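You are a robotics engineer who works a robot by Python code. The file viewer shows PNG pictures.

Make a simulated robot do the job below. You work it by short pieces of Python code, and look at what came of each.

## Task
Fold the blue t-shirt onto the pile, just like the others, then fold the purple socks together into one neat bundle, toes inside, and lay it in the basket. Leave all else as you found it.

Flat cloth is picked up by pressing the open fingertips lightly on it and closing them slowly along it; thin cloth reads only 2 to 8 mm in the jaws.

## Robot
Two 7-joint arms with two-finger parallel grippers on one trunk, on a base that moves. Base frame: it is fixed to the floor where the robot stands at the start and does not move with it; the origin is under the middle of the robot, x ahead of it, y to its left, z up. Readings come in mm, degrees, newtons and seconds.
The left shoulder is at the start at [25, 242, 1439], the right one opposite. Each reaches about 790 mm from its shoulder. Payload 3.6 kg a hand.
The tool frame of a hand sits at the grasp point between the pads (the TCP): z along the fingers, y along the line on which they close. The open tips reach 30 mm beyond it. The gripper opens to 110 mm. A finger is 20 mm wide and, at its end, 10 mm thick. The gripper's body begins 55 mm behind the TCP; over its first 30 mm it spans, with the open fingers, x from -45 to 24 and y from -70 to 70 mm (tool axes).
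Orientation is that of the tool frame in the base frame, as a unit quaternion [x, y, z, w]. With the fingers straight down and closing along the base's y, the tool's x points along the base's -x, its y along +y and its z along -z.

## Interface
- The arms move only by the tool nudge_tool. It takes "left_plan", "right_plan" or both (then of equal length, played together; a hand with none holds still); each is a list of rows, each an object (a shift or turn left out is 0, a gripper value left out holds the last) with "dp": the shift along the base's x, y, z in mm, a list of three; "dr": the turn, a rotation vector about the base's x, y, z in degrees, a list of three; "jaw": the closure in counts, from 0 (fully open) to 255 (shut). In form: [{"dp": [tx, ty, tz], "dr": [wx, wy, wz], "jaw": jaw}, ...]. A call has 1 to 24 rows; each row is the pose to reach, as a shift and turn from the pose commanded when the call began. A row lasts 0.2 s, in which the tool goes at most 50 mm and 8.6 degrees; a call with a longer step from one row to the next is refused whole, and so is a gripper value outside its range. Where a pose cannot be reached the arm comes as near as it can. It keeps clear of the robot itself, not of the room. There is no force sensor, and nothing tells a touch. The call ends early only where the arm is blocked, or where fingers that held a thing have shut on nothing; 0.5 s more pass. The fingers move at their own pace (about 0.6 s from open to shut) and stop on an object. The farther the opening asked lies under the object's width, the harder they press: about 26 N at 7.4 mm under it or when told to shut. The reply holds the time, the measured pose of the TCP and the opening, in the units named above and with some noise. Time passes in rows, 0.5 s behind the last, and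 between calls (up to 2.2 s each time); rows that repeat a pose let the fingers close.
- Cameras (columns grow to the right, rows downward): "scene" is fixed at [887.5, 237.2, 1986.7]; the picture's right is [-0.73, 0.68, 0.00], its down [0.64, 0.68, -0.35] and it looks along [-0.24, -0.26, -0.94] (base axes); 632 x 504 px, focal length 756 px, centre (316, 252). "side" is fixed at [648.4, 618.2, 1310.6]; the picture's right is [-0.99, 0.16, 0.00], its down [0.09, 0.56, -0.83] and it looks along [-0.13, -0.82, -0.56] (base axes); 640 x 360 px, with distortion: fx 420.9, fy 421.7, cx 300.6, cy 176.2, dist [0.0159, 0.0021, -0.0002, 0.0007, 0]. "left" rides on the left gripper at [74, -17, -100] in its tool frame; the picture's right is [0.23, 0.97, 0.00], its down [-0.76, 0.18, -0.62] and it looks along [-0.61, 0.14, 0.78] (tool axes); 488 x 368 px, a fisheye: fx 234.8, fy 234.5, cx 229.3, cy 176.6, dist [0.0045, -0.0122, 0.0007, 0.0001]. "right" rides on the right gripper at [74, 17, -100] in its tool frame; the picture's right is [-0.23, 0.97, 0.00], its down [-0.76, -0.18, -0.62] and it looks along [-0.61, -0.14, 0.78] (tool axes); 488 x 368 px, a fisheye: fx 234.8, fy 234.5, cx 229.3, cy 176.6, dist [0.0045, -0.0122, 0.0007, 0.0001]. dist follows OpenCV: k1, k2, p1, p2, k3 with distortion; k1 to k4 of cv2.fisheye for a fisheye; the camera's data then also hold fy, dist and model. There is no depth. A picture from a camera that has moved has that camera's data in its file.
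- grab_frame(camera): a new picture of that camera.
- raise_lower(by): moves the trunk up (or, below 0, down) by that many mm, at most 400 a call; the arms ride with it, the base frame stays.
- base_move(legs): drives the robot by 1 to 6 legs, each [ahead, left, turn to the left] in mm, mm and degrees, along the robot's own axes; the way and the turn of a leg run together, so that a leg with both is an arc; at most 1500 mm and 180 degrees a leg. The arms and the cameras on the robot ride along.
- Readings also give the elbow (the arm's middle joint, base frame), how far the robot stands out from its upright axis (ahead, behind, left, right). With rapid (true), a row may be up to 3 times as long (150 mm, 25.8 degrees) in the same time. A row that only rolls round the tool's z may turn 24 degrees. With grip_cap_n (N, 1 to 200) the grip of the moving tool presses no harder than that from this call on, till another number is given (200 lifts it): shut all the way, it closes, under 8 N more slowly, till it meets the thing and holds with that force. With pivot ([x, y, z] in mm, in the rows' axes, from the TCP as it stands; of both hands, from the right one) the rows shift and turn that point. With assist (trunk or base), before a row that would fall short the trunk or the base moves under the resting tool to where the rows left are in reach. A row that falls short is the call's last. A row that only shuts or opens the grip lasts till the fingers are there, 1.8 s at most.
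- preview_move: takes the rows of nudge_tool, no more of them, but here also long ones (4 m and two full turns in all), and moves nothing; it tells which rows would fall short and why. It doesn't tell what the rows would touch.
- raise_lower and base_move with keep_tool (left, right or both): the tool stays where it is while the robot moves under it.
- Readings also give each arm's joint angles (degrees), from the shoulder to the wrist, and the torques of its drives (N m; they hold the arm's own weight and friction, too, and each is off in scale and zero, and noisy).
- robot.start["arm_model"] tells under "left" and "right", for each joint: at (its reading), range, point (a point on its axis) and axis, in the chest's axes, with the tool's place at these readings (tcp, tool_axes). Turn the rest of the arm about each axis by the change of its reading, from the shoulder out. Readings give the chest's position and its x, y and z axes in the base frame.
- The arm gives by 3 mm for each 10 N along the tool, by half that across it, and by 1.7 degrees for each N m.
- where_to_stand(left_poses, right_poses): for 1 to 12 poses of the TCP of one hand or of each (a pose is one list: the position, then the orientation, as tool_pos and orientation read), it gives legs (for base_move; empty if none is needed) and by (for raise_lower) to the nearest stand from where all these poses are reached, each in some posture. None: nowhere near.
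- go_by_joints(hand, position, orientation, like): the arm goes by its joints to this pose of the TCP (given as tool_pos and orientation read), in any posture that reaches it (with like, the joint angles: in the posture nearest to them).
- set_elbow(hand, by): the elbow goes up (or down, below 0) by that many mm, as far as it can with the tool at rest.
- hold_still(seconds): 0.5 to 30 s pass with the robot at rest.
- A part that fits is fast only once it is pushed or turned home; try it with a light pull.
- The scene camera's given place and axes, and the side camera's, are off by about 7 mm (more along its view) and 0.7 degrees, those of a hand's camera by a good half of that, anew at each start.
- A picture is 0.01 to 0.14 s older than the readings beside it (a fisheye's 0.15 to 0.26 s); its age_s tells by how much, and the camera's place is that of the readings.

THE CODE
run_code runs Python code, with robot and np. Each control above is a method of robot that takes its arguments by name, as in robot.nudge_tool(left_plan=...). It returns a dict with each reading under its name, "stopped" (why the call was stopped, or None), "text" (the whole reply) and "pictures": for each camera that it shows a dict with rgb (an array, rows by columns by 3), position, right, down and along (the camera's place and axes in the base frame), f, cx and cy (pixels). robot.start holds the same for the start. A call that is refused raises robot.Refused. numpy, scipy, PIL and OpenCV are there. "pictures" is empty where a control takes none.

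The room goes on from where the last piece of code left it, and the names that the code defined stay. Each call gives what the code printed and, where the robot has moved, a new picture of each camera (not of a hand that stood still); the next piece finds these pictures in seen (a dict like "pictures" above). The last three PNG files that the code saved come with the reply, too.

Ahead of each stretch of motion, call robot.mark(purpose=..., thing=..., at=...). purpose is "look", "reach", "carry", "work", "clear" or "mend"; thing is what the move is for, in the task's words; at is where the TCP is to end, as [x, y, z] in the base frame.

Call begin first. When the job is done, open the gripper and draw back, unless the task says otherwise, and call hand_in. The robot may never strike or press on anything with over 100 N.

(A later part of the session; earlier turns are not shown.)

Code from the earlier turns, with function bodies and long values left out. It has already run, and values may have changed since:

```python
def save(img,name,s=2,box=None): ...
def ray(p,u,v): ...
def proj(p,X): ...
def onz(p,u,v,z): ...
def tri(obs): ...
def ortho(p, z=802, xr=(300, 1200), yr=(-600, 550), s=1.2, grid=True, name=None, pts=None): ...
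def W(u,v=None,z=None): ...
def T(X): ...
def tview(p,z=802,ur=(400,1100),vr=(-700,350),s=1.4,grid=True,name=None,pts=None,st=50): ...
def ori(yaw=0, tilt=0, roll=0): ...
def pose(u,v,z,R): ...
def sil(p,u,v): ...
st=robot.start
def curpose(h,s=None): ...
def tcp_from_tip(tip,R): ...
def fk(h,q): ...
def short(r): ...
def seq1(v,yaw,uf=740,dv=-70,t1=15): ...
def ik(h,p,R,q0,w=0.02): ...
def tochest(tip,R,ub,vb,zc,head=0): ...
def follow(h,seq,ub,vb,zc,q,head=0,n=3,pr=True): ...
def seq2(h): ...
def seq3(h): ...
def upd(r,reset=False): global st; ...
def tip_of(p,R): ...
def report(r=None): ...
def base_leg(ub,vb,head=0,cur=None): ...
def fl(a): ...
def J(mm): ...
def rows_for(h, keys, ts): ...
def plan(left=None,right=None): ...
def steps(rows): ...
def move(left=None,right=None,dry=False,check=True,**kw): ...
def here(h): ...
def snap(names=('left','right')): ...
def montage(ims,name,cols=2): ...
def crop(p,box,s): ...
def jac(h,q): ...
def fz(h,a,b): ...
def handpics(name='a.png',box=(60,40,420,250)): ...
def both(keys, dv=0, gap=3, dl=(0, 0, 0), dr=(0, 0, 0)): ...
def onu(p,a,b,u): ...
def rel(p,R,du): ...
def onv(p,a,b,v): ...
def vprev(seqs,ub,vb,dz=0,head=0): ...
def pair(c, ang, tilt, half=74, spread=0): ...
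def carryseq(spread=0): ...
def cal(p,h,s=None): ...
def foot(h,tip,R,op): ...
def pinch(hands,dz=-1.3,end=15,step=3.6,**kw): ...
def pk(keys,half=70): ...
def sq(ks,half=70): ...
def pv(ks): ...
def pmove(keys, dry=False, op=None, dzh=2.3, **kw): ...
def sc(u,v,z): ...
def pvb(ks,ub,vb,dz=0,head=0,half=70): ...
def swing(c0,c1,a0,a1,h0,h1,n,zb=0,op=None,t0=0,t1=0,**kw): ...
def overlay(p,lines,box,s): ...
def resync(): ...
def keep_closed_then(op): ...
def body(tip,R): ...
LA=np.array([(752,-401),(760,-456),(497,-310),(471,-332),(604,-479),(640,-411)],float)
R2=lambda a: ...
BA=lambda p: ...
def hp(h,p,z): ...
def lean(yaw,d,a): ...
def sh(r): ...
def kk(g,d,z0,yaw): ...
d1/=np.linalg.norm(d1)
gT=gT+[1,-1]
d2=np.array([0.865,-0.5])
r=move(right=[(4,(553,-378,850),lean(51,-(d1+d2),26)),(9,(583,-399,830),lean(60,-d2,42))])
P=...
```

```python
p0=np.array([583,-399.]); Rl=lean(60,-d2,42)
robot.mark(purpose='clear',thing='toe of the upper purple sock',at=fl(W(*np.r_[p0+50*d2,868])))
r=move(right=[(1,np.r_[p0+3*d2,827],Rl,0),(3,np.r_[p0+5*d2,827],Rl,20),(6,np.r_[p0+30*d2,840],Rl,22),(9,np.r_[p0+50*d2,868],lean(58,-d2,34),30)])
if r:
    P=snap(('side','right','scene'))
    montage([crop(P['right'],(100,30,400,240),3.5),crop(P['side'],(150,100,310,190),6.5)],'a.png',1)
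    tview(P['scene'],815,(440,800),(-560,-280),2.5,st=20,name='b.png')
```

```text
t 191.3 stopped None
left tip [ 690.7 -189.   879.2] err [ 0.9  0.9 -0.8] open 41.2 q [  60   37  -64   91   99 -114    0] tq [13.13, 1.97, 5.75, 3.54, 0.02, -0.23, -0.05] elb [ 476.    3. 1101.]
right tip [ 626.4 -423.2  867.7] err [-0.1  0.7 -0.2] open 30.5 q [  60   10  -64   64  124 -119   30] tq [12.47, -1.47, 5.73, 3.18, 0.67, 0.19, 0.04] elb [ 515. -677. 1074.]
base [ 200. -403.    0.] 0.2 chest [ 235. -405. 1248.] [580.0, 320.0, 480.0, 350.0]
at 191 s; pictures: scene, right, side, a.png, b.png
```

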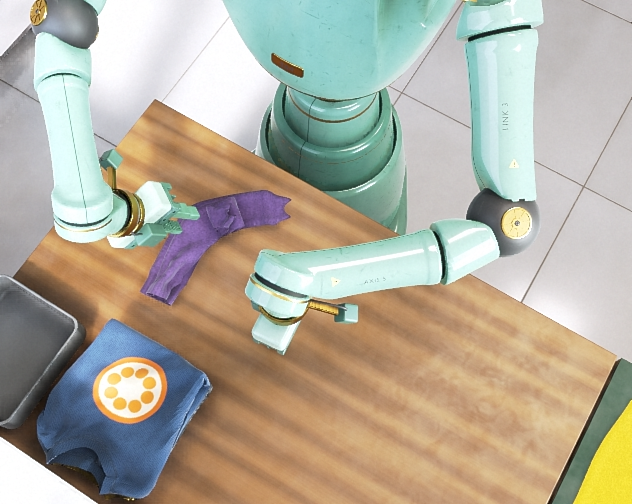

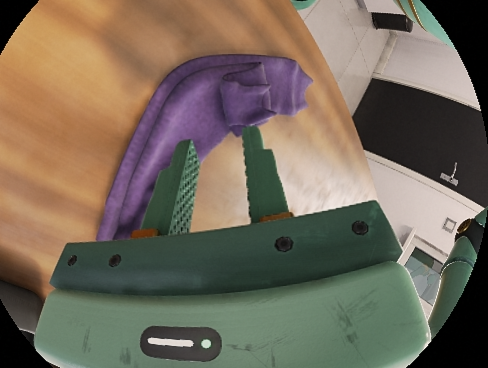

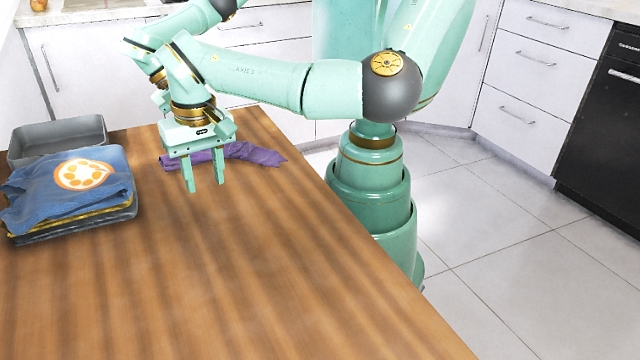

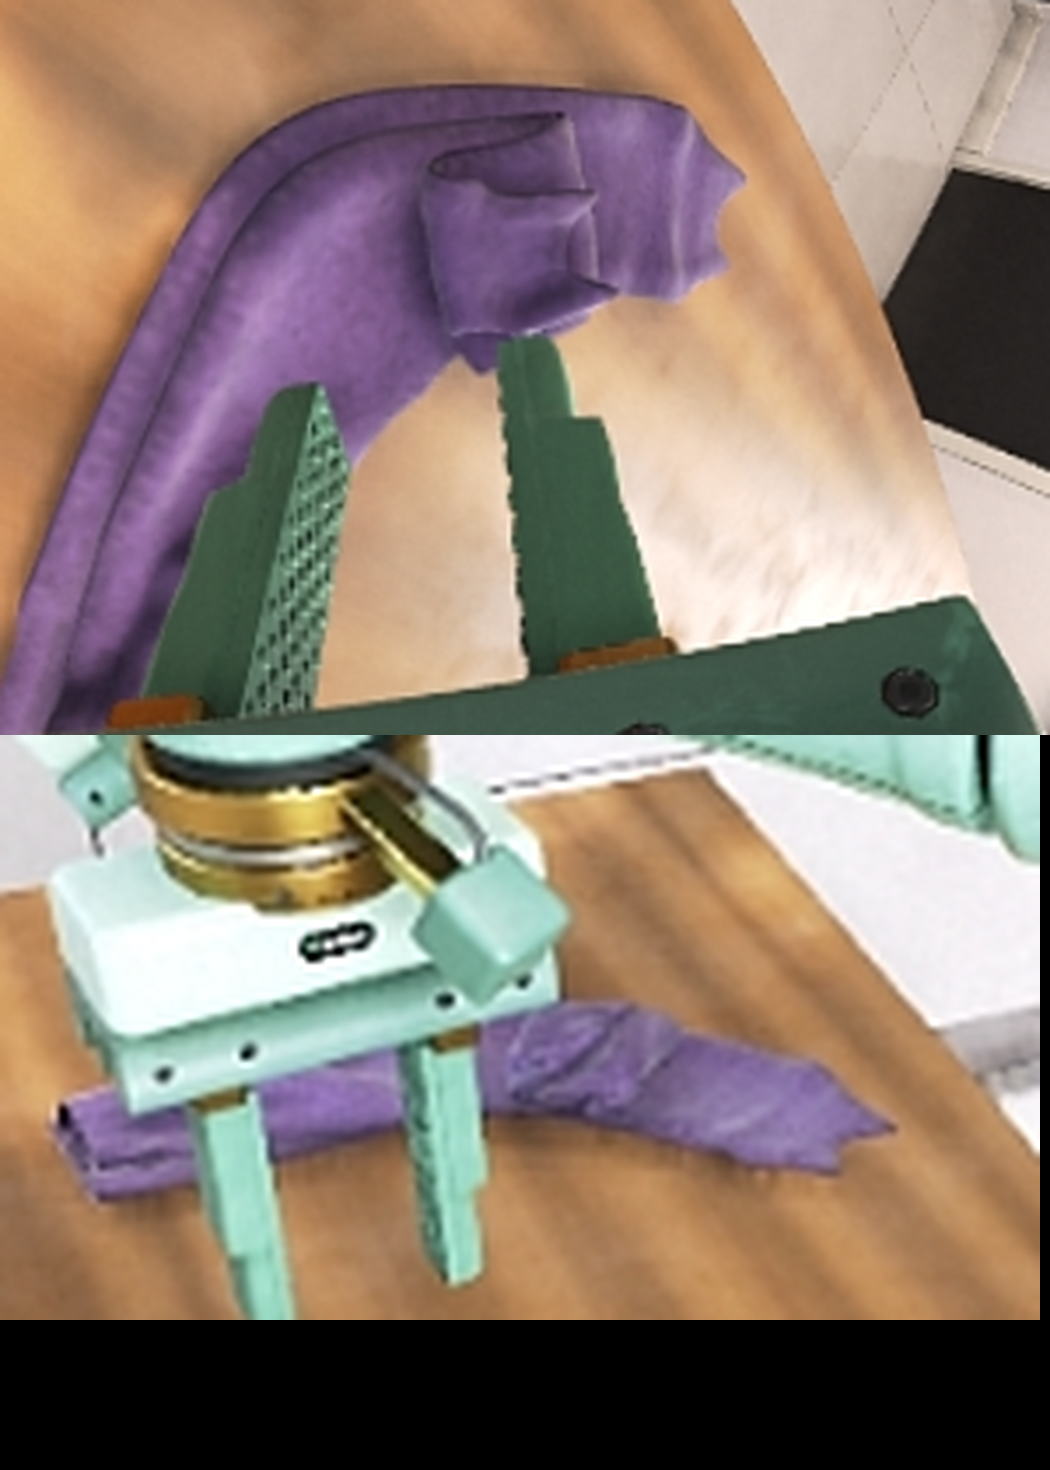

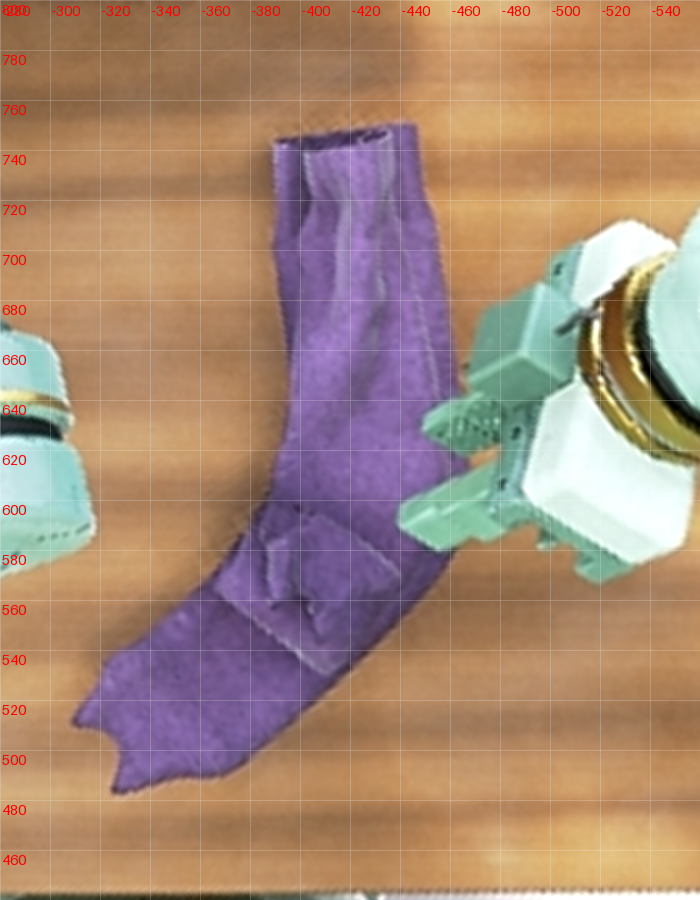

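```python
gT2=np.array([521,-335.])
robot.mark(purpose='reach',thing='toe of the lower purple sock',at=fl(W(*np.r_[gT2,836])))
r=move(right=[(4,(575,-383,872),lean(52,-d2,17),32),(9,np.r_[gT2,836],ori(46),34)])
if r:
    P=snap(('side','right','scene'))
    a=tview(cal(P['right'],'right'),809,(440,620),(-440,-260),5,st=20,pts=foot('right',np.r_[gT2,800],ori(46),34))
    montage([a,crop(P['right'],(100,30,400,240),3)],'a.png',2)
    save(P['side']['rgb'],'b.png',8,(180,110,310,185))
```

```text
t 193.6 stopped None
left tip [ 690.9 -188.9  879.3] err [ 1.   1.  -0.7] open 41.2 q [  60   37  -64   91   99 -114    0] tq [12.97, 1.93, 5.7, 3.6, 0.02, -0.19, -0.04] elb [ 476.    3. 1101.]
right tip [ 521.7 -334.3  836.1] err [0.6 0.6 0.1] open 33.6 q [  56    1  -86   94   90 -116   83] tq [9.47, -4.45, 6.65, 3.25, 0.27, 0.12, 0.12] elb [ 499. -624. 1051.]
base [ 200. -403.    0.] 0.2 chest [ 235. -405. 1248.] [550.0, 320.0, 480.0, 300.0]
at 194 s; pictures: scene, right, side, a.png, b.png
```

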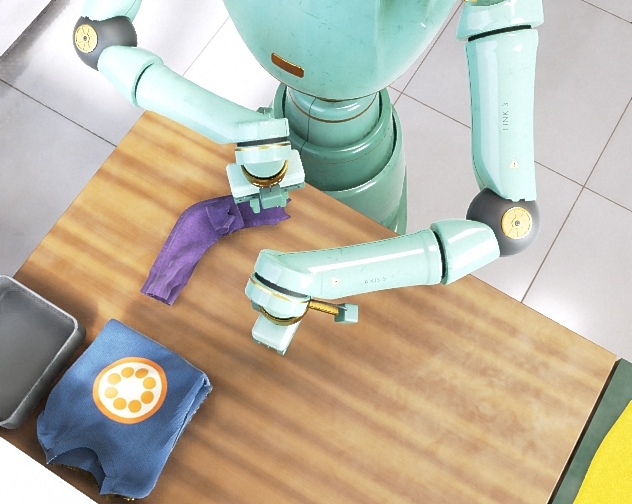

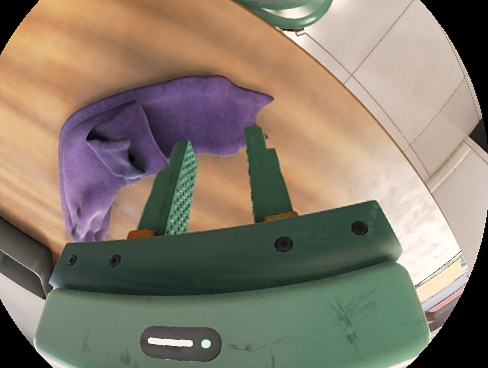

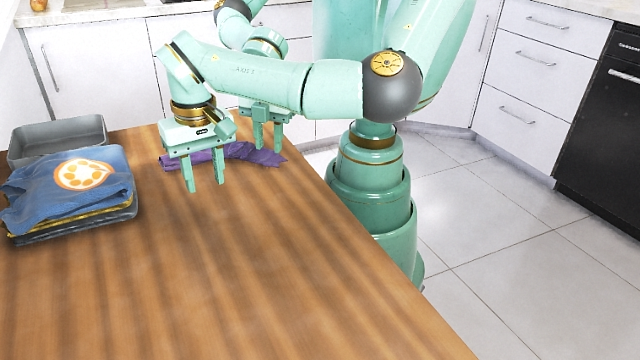

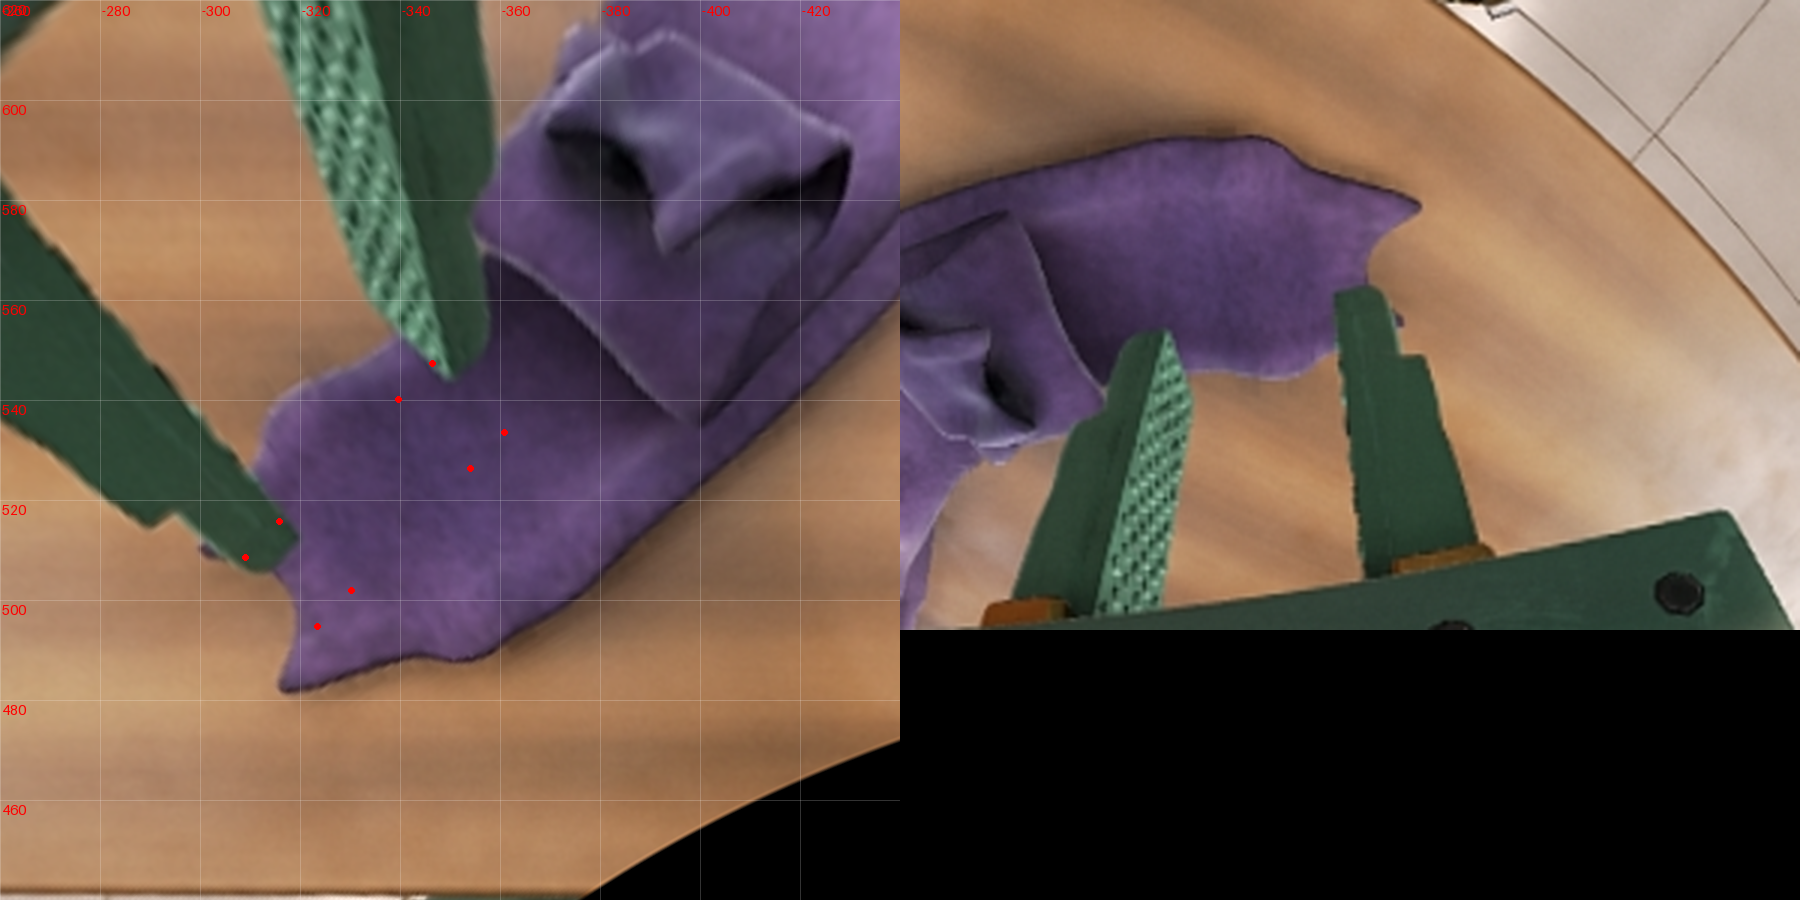

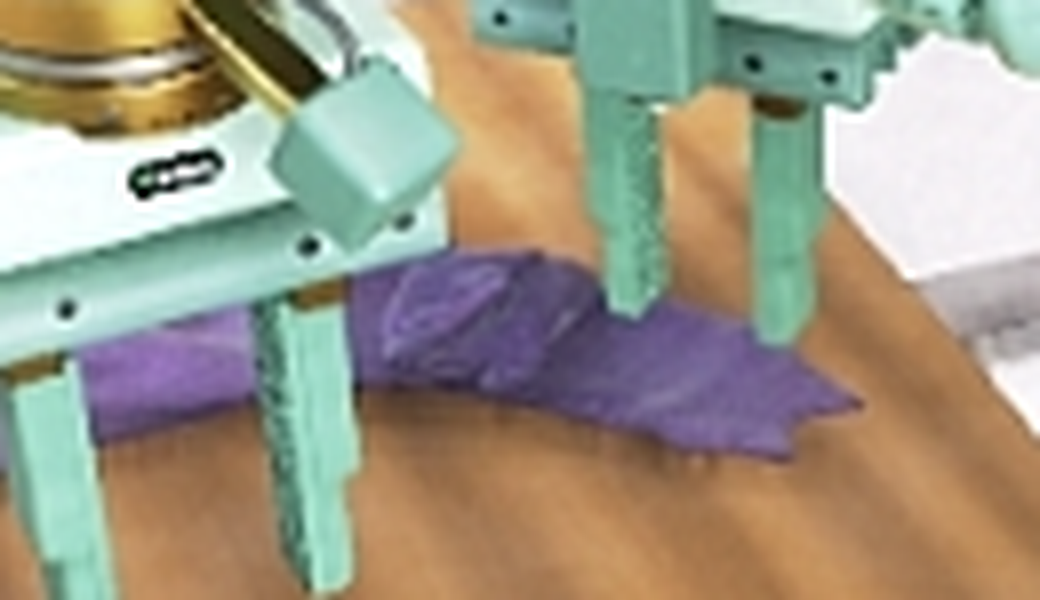

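```python
s0=dict(st)
gT2=np.array([515.5,-329.5])
r=move(right=[(5,np.r_[gT2,804.6],ori(48),28)])
print(fz('right',s0,st))
P=snap(('side','right'))
save(P['right']['rgb'],'a.png',4,(80,40,340,230))
```

```text
t 195.0 stopped None
left tip [ 690.7 -189.1  879.4] err [ 0.8  0.8 -0.6] open 41.2 q [  60   37  -64   91   99 -114    0] tq [12.69, 1.77, 5.63, 3.37, 0.01, -0.21, -0.04] elb [ 476.    3. 1101.]
right tip [ 516.3 -328.5  805.7] err [0.8 1.  1.1] open 27.7 q [  53    0  -88   90   84 -112   77] tq [8.39, -4.66, 5.14, 2.66, 0.31, 0.2, 0.18] elb [ 486. -616. 1037.]
base [ 200. -403.    0.] 0.2 chest [ 235. -405. 1248.] [550.0, 320.0, 480.0, 300.0]
3.5
at 195 s; pictures: scene, right, side, a.png
```

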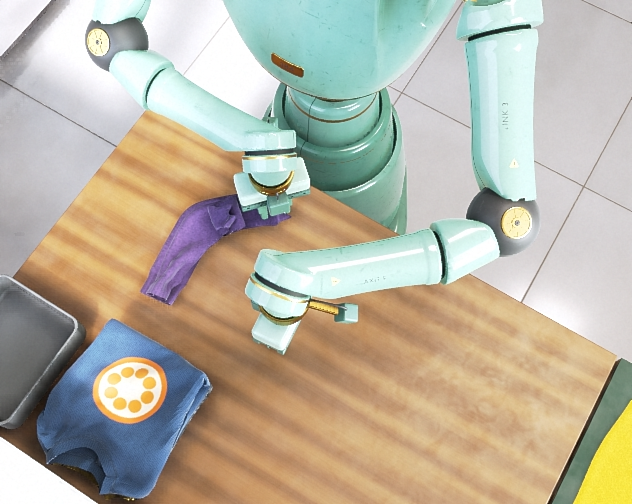

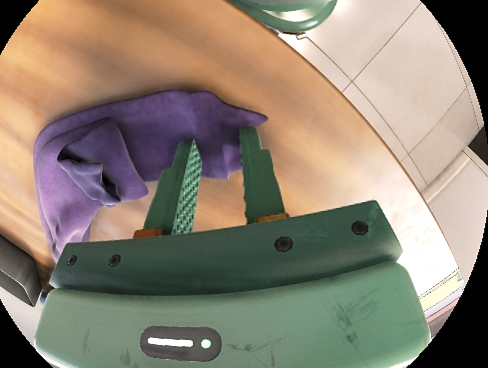

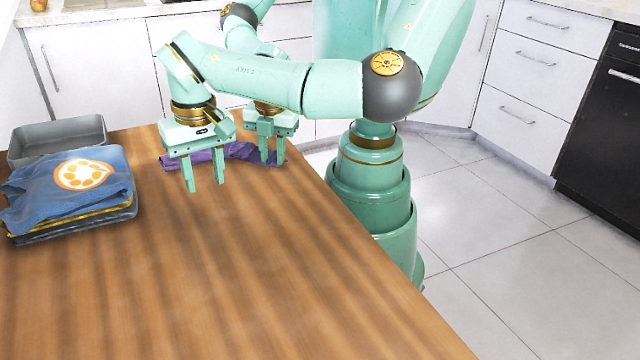

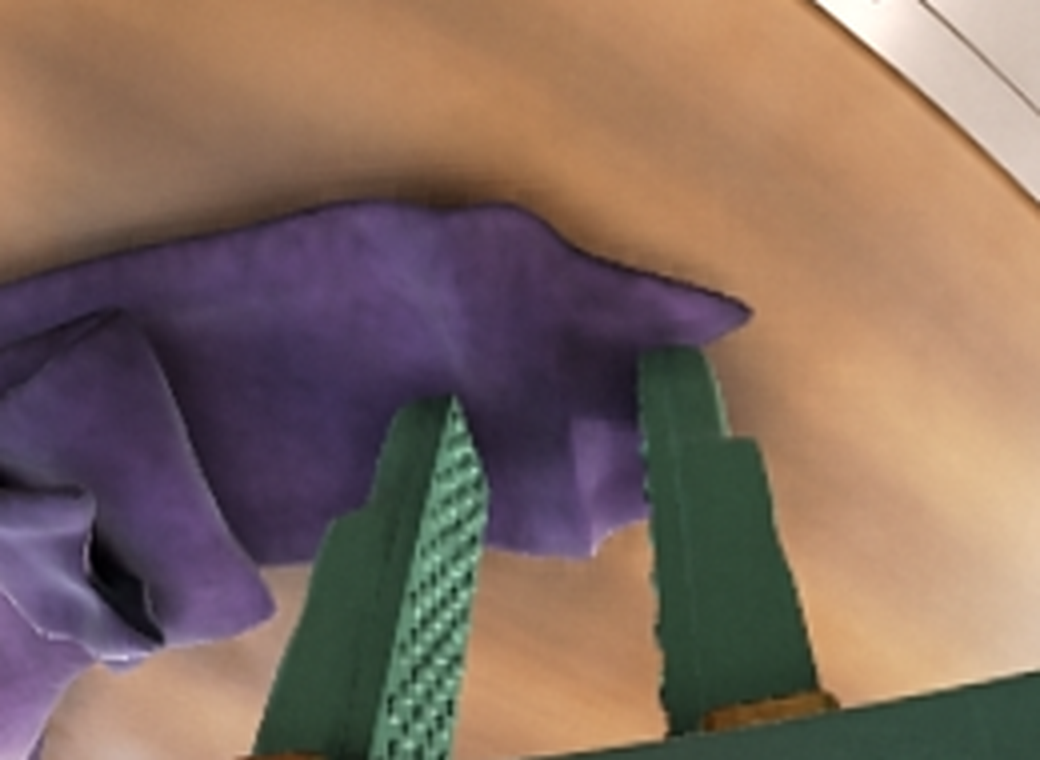

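```python
r=pinch(['right'],dz=-1.2,end=14)
P=snap(('side','right','scene'))
montage([crop(P['right'],(60,40,360,250),3.5),crop(P['side'],(150,100,310,190),6.5)],'a.png',1)
tview(P['scene'],812,(440,800),(-560,-280),2.5,st=20,name='b.png')
```

```text
t 201.9 stopped None
left tip [ 690.7 -189.1  879.5] err [ 0.8  0.8 -0.5] open 41.2 q [  60   37  -64   91   99 -114    0] tq [13.13, 1.85, 5.81, 3.42, 0.02, -0.17, 0.0] elb [ 476.    3. 1101.]
right tip [ 516.4 -328.5  805.7] err [0.8 0.9 2.3] open 4.5 q [  53    0  -88   90   84 -112   77] tq [7.41, -3.59, 4.48, 2.67, 0.36, 0.2, 0.08] elb [ 486. -617. 1037.]
base [ 200. -403.    0.] 0.2 chest [ 235. -405. 1248.] [550.0, 320.0, 480.0, 300.0]
at 202 s; pictures: scene, right, side, a.png, b.png
```

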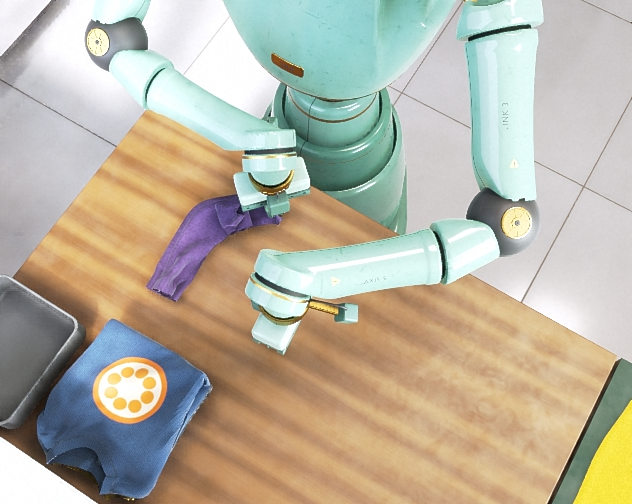

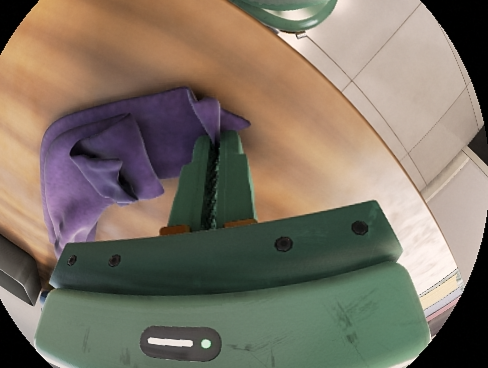

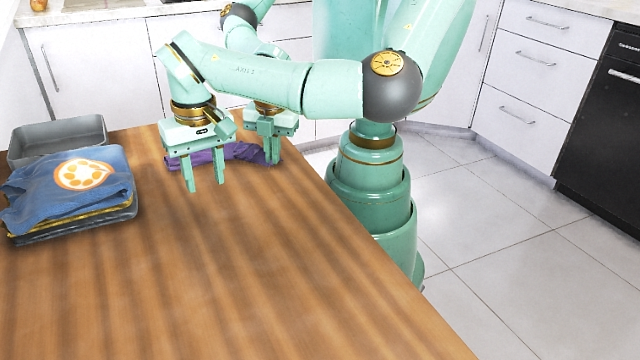

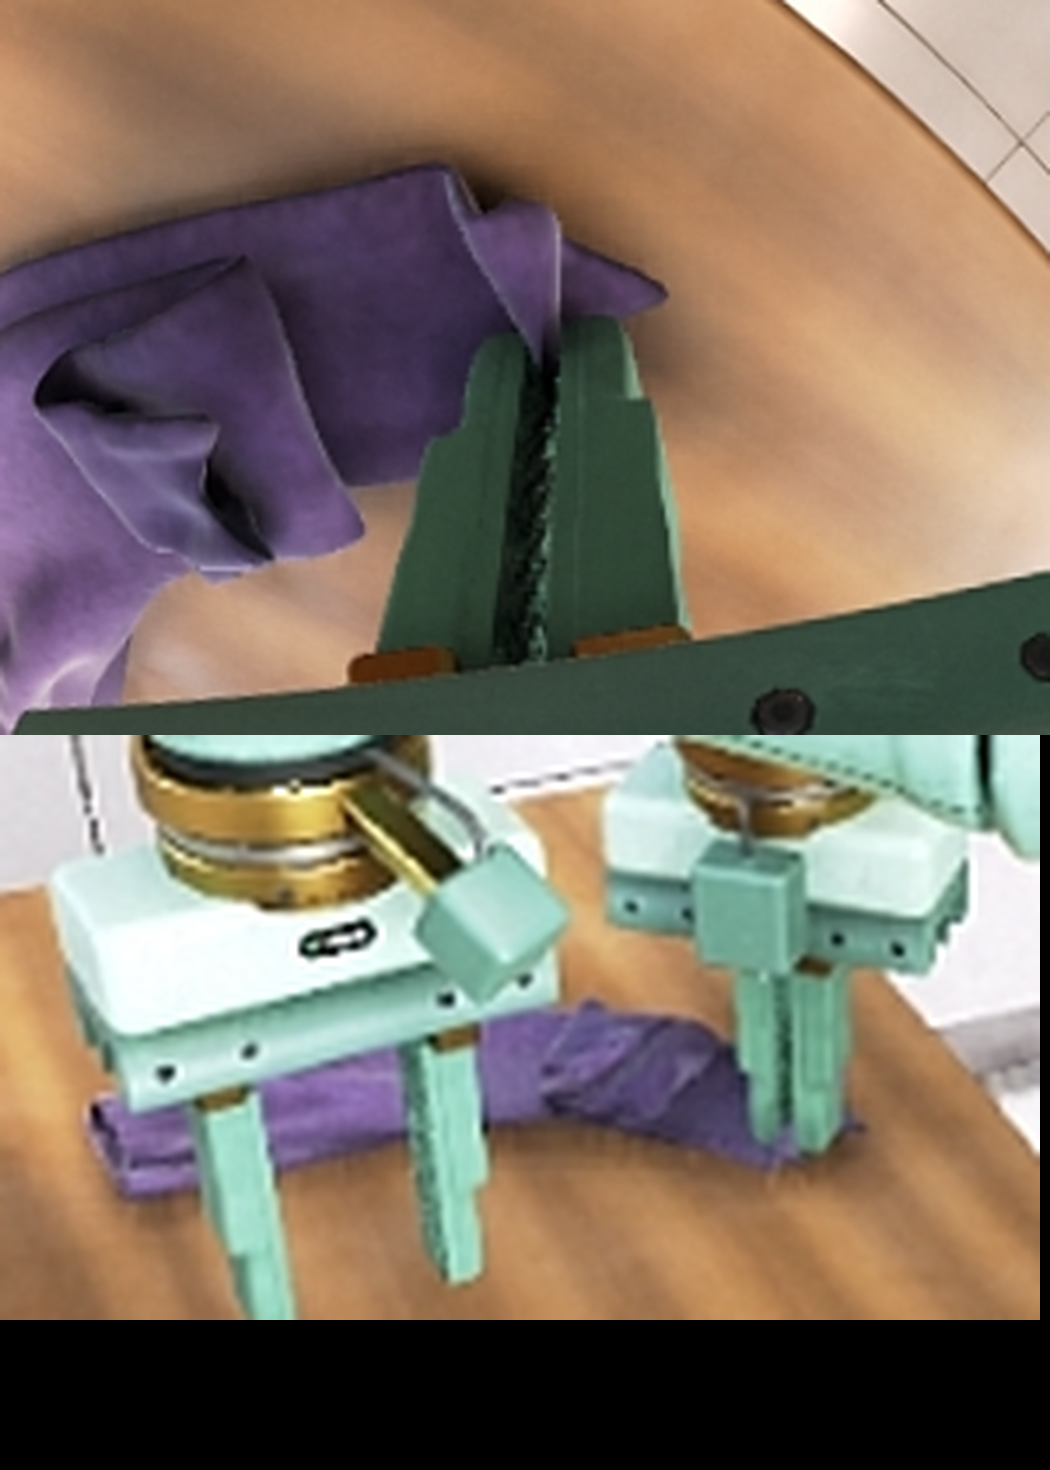

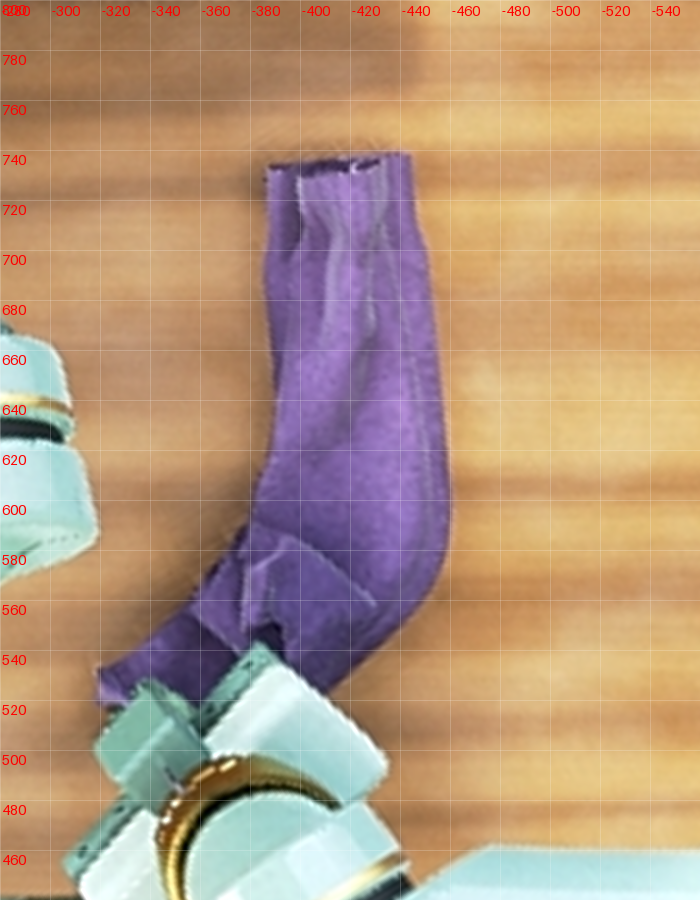

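```python
robot.mark(purpose='work',thing='fold the lower toe in over the upper one',at=fl(W(580,-395,838)))
r=move(right=[(3,(523,-339,834),lean(49,-d1,9)),(7,(548,-371,856),lean(54,-(d1+d2),27)),(12,(580,-395,839),lean(60,-d2,44))])
if r:
    P=snap(('side','right','scene'))
    montage([crop(P['right'],(100,30,400,240),3.5),crop(P['side'],(150,100,310,190),6.5)],'a.png',1)
    tview(P['scene'],818,(440,800),(-560,-280),2.5,st=20,name='b.png')
```

```text
t 204.8 stopped None
left tip [ 690.9 -188.9  879.3] err [ 1.   1.  -0.7] open 41.2 q [  60   37  -64   91   99 -114    0] tq [12.95, 1.97, 5.86, 3.36, 0.03, -0.17, -0.06] elb [ 476.    3. 1101.]
right tip [ 580.7 -394.3  839.2] err [0.8 0.8 0.1] open 4.2 q [  55    8  -66   60  128 -116   24] tq [12.63, -2.48, 5.29, 3.37, 0.67, 0.25, 0.2] elb [ 501. -659. 1053.]
base [ 200. -403.    0.] 0.2 chest [ 235. -405. 1248.] [570.0, 320.0, 480.0, 330.0]
at 205 s; pictures: scene, right, side, a.png, b.png
```

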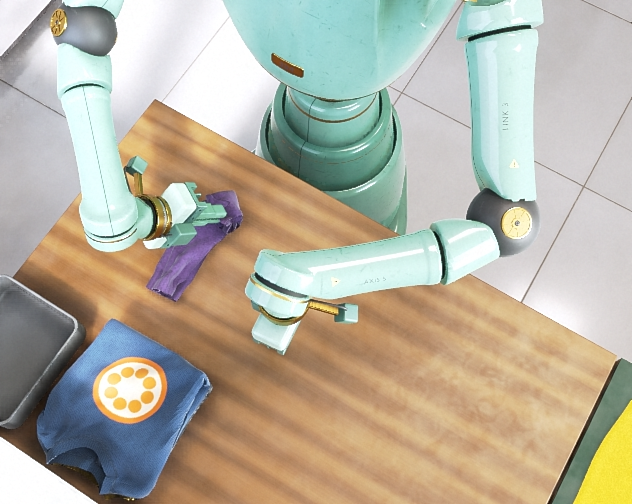

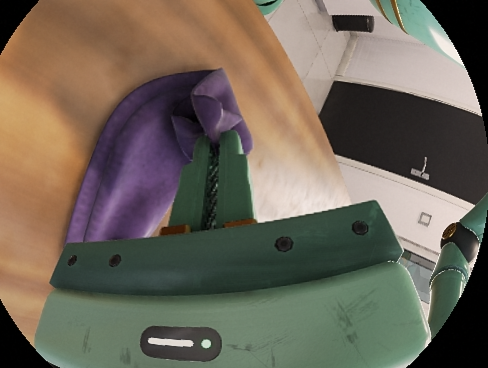

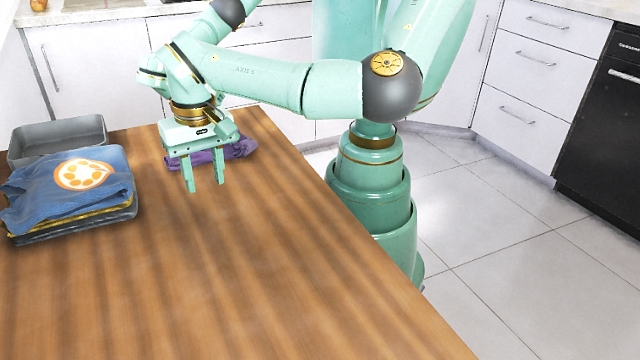

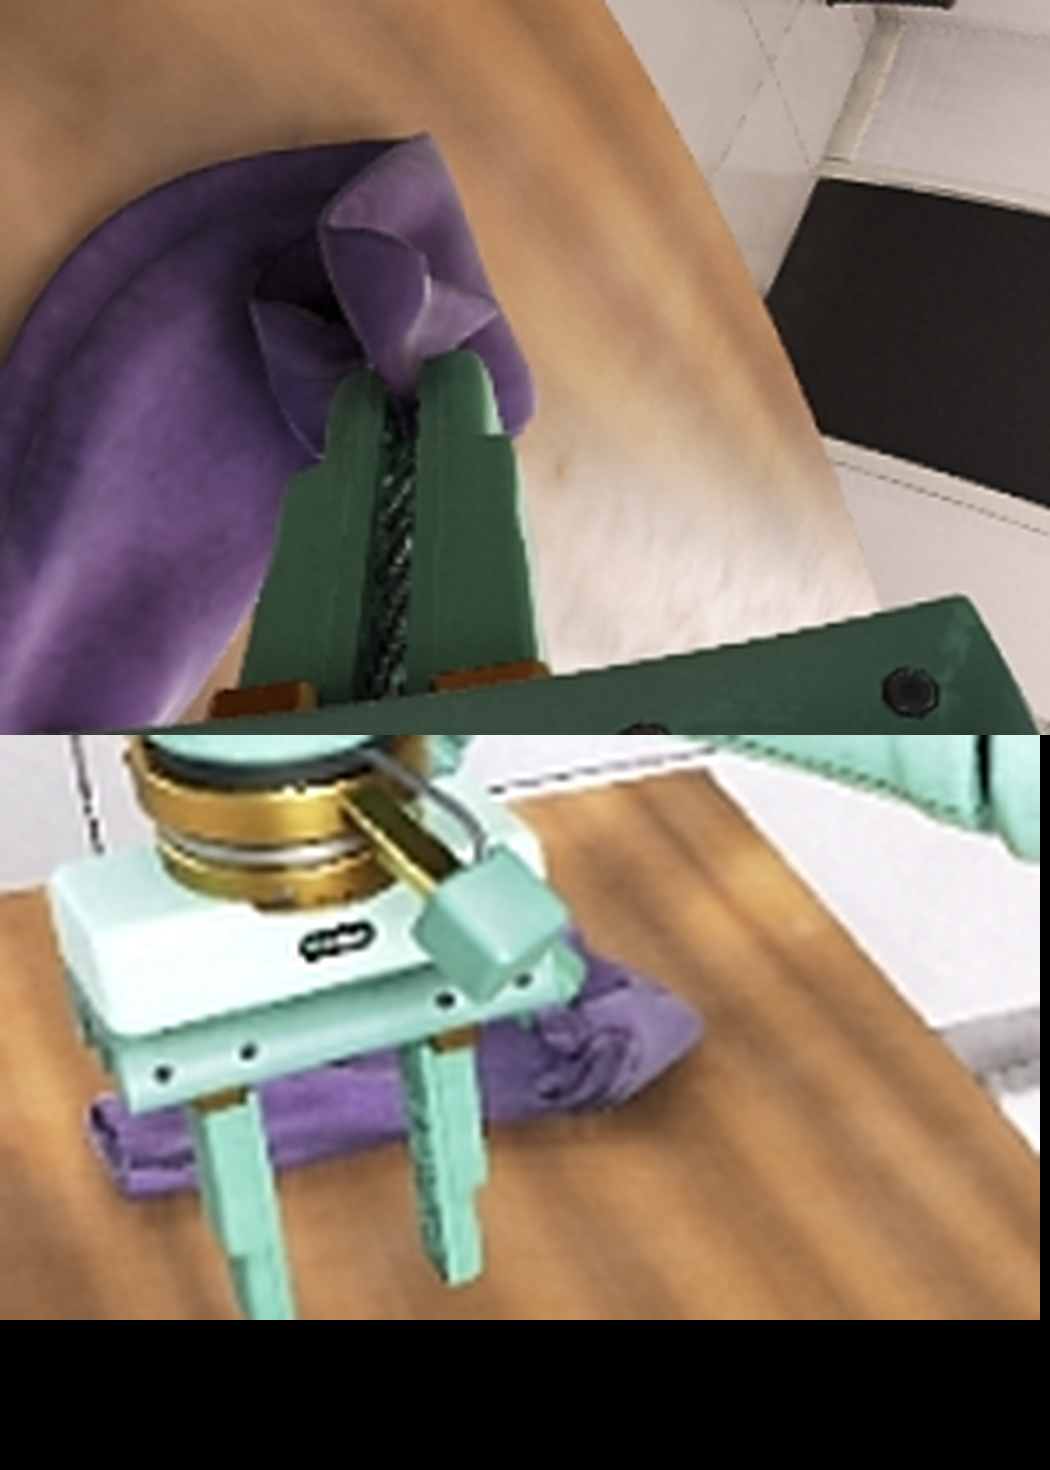

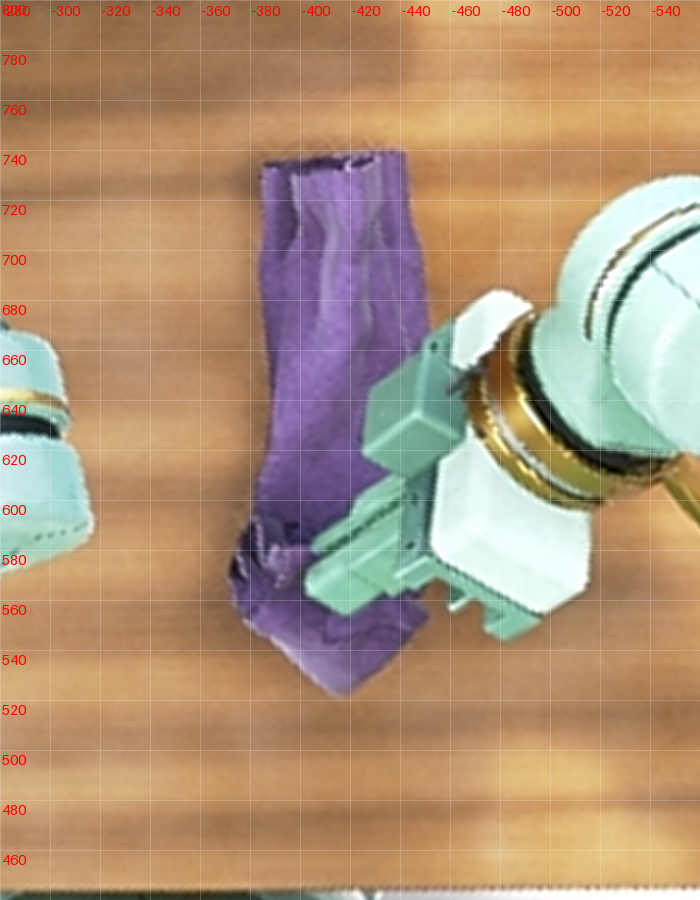

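```python
p0=np.array([592,-403.]); Rl=lean(60,-d2,44)
r=move(right=[(3,np.r_[p0,829],Rl,0)])
robot.mark(purpose='clear',thing='toes of the purple socks',at=fl(W(*np.r_[p0+50*d2,868])))
r=move(right=[(2,np.r_[p0+2*d2,828],Rl,17),(5,np.r_[p0+24*d2,836],Rl,17),(8,np.r_[p0+50*d2,866],lean(62,-d2,35),30)])
if r:
    P=snap(('side','right','scene'))
    montage([crop(P['right'],(100,30,400,240),3.5),crop(P['side'],(150,100,310,190),6.5)],'a.png',1)
    tview(P['scene'],818,(480,780),(-520,-320),4,st=20,name='b.png')
```

```text
t 205.8 stopped None
left tip [ 690.9 -188.9  879.3] err [ 1.   1.  -0.7] open 41.2 q [  60   37  -64   91   99 -114    0] tq [13.12, 1.81, 5.59, 3.29, 0.04, -0.18, -0.06] elb [ 476.    3. 1101.]
right tip [ 593.  -402.2  829.2] err [1.  0.9 0.2] open 4.2 q [  56    6  -65   54  128 -117   20] tq [12.07, -1.41, 4.7, 3.3, 0.67, 0.27, 0.17] elb [ 503. -652. 1055.]
base [ 200. -403.    0.] 0.2 chest [ 235. -405. 1248.] [580.0, 320.0, 480.0, 320.0]
t 207.9 stopped None
left tip [ 690.7 -189.   879.2] err [ 0.9  0.9 -0.8] open 41.2 q [  60   37  -64   91   99 -114    0] tq [13.15, 2.02, 5.59, 3.47, 0.04, -0.23, -0.01] elb [ 476.    3. 1101.]
right tip [ 635.9 -427.7  866.1] err [0.6 0.3 0.1] open 29.7 q [  62   10  -65   59  126 -119   23] tq [13.36, -1.61, 5.43, 2.77, 0.74, 0.19, 0.07] elb [ 520. -671. 1082.]
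base [ 200. -403.    0.] 0.2 chest [ 235. -405. 1248.] [600.0, 320.0, 480.0, 340.0]
at 208 s; pictures: scene, right, side, a.png, b.png
```

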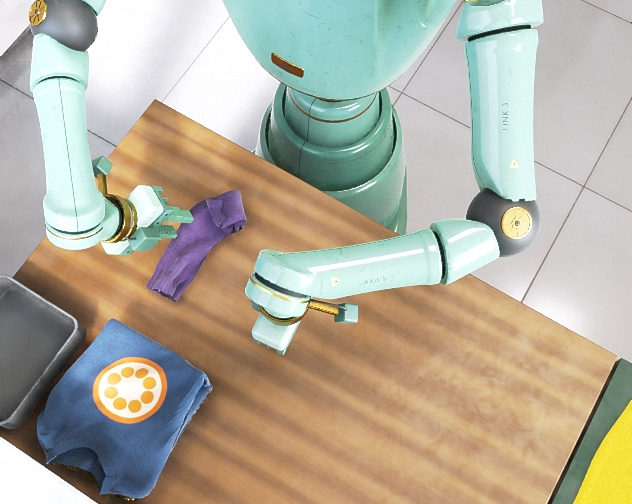

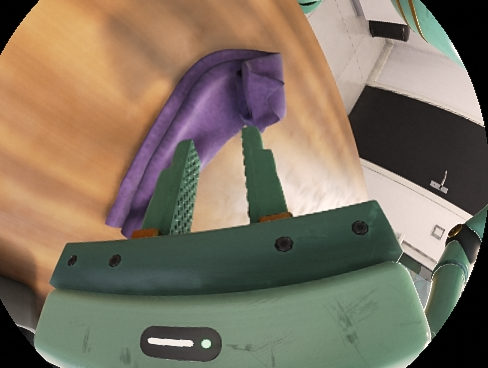

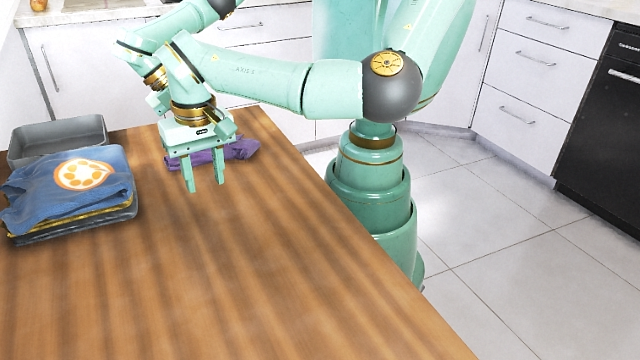

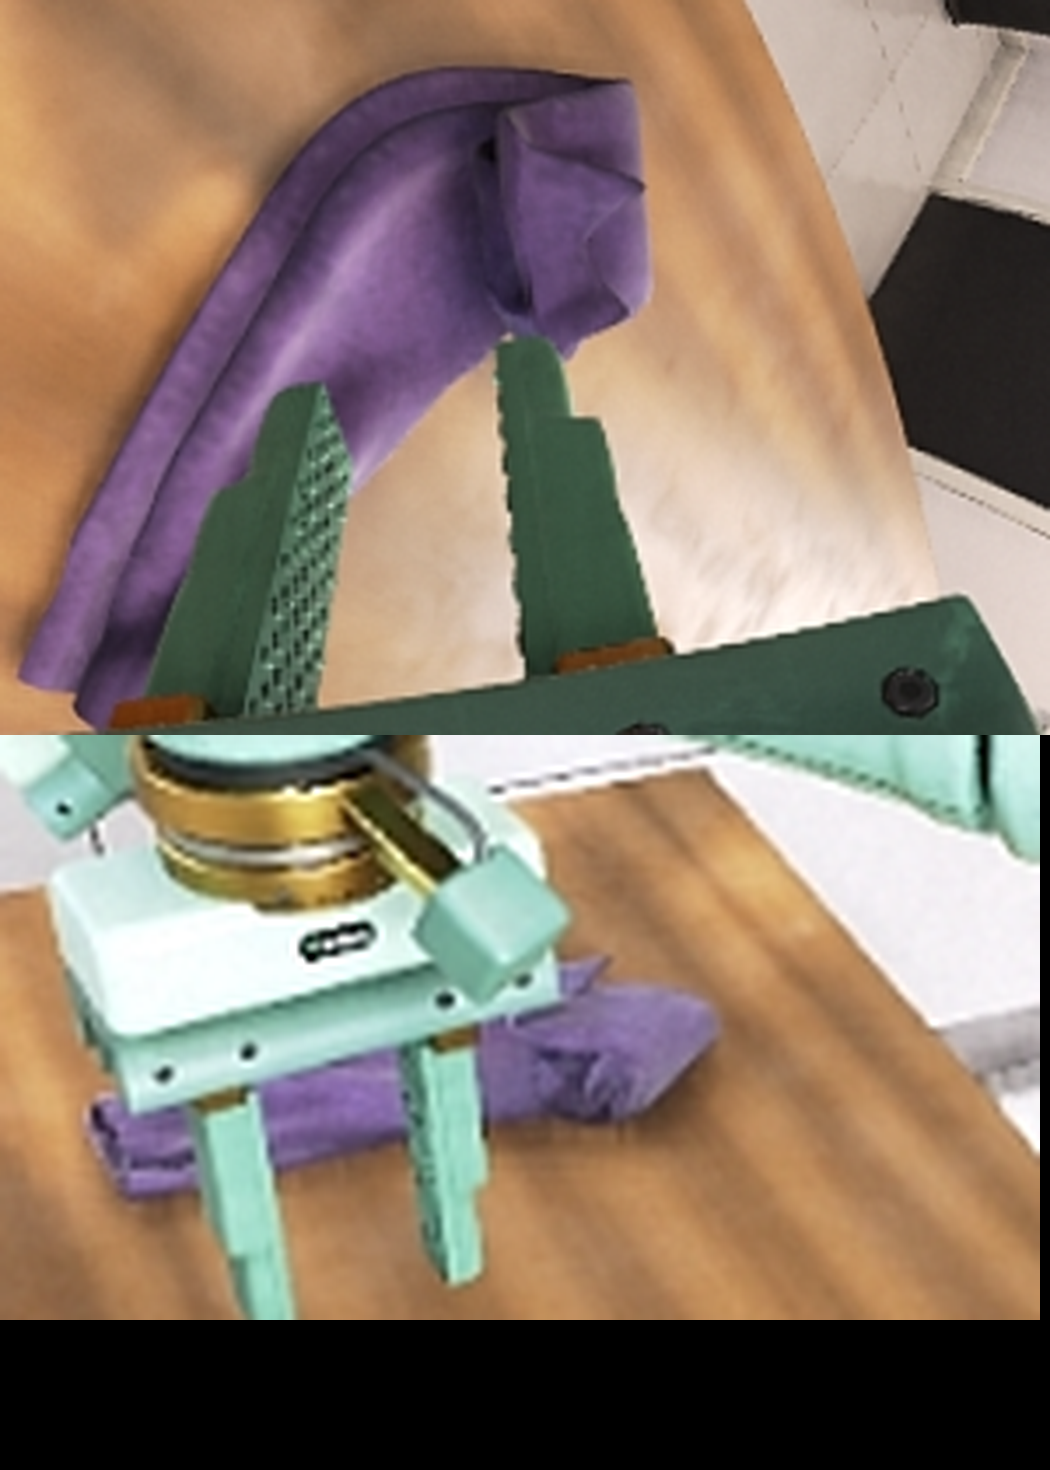

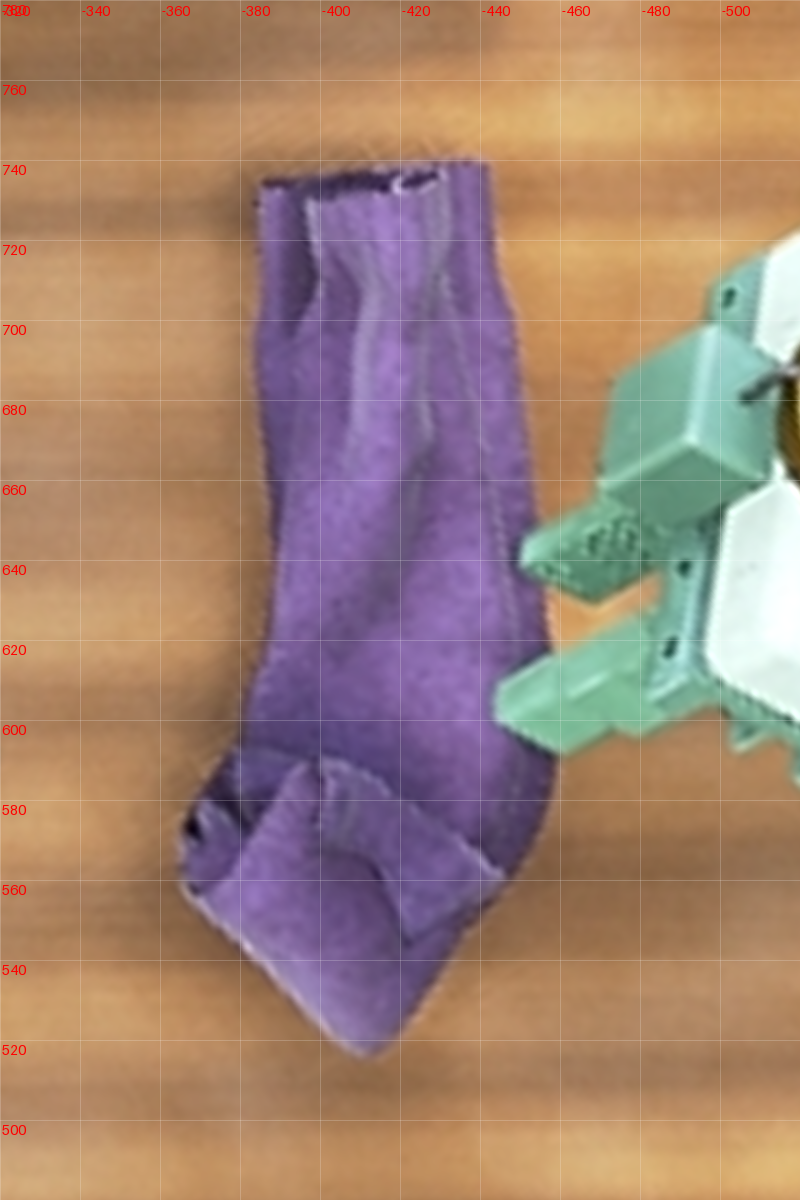

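```python
d3=np.array([-0.88,0.47])
x,y,hd=st['robot x, y, heading']; ub,vb=T([x,y,0])[:2]; hd0=hd-15.3
for a in (15,25,35):
    sR={'right':[((690,-410,870),ori(80)),((710,-403,808),ori(92)),((630,-405,880),lean(78,-d3,a/2)),((540,-378,838),lean(62,-d3,a)),((505,-358,860),lean(62,-d3,a))]}
    sL={'left':[((700,-300,870),ori(-88)),((702,-406,803),ori(-88)),((625,-408,875),lean(-102,-d3,a/2)),((533,-381,833),lean(-118,-d3,a)),((498,-361,855),lean(-118,-d3,a))],'right':[((620,-600,900),ori(100))]*5}
    print(a,'R',sh(vprev(sR,ub,vb,0,hd0))); print(a,'L',sh(vprev(sL,ub,vb,0,hd0)))
```

```text
15 R every row is in reach
15 L every row is in reach
25 R every row is in reach
25 L every row is in reach
35 R every row is in reach
35 L left hand would fall short: row 5 (row 5: the arm would meet the robot's body; short by 16.0 mm and 0.0 degrees)
at 208 s; pictures: scene, side
```

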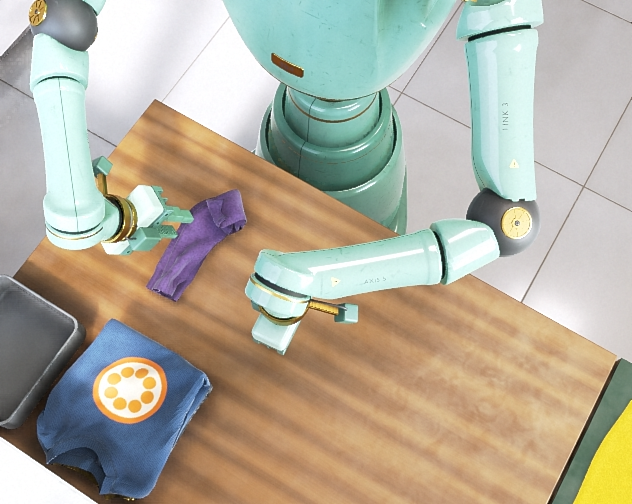

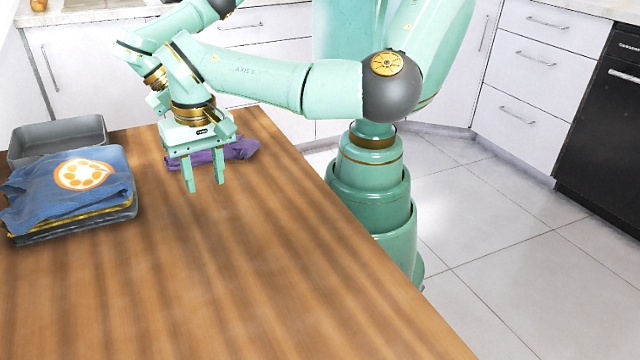

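```python
gC=np.array([704,-402.])
robot.mark(purpose='reach',thing='cuffs of the purple socks',at=fl(W(*np.r_[gC,845])))
r=move([(10,(520,-30,930),ori(-70),60)],[(5,(676,-414,868),lean(78,-d2,16),46),(10,np.r_[gC,842],ori(92),58)])
if r:
    P=snap(('side','right','scene'))
    a=tview(cal(P['right'],'right'),812,(600,780),(-490,-310),5,st=20,pts=foot('right',np.r_[gC,800],ori(92),58))
    montage([a,crop(P['right'],(80,30,380,240),3)],'a.png',2)
    save(P['side']['rgb'],'b.png',9,(150,110,280,185))
```

```text
t 210.6 stopped None
left tip [520.9 -29.1 930.1] err [0.8 0.7 0.1] open 60.2 q [ 44  84 -56 129 103 -94   2] tq [5.89, 7.08, 5.39, 2.01, 0.06, -0.25, -0.03] elb [ 299.  145. 1213.]
right tip [ 704.5 -400.9  842.1] err [0.6 1.1 0.1] open 58.8 q [  63    2  -71   62   88 -108   -2] tq [13.42, -1.79, 5.81, 2.54, 0.18, 0.11, 0.11] elb [ 524. -627. 1086.]
base [ 200. -403.    0.] 0.2 chest [ 235. -405. 1248.] [560.0, 320.0, 620.0, 300.0]
at 211 s; pictures: scene, right, left, side, a.png, b.png
```

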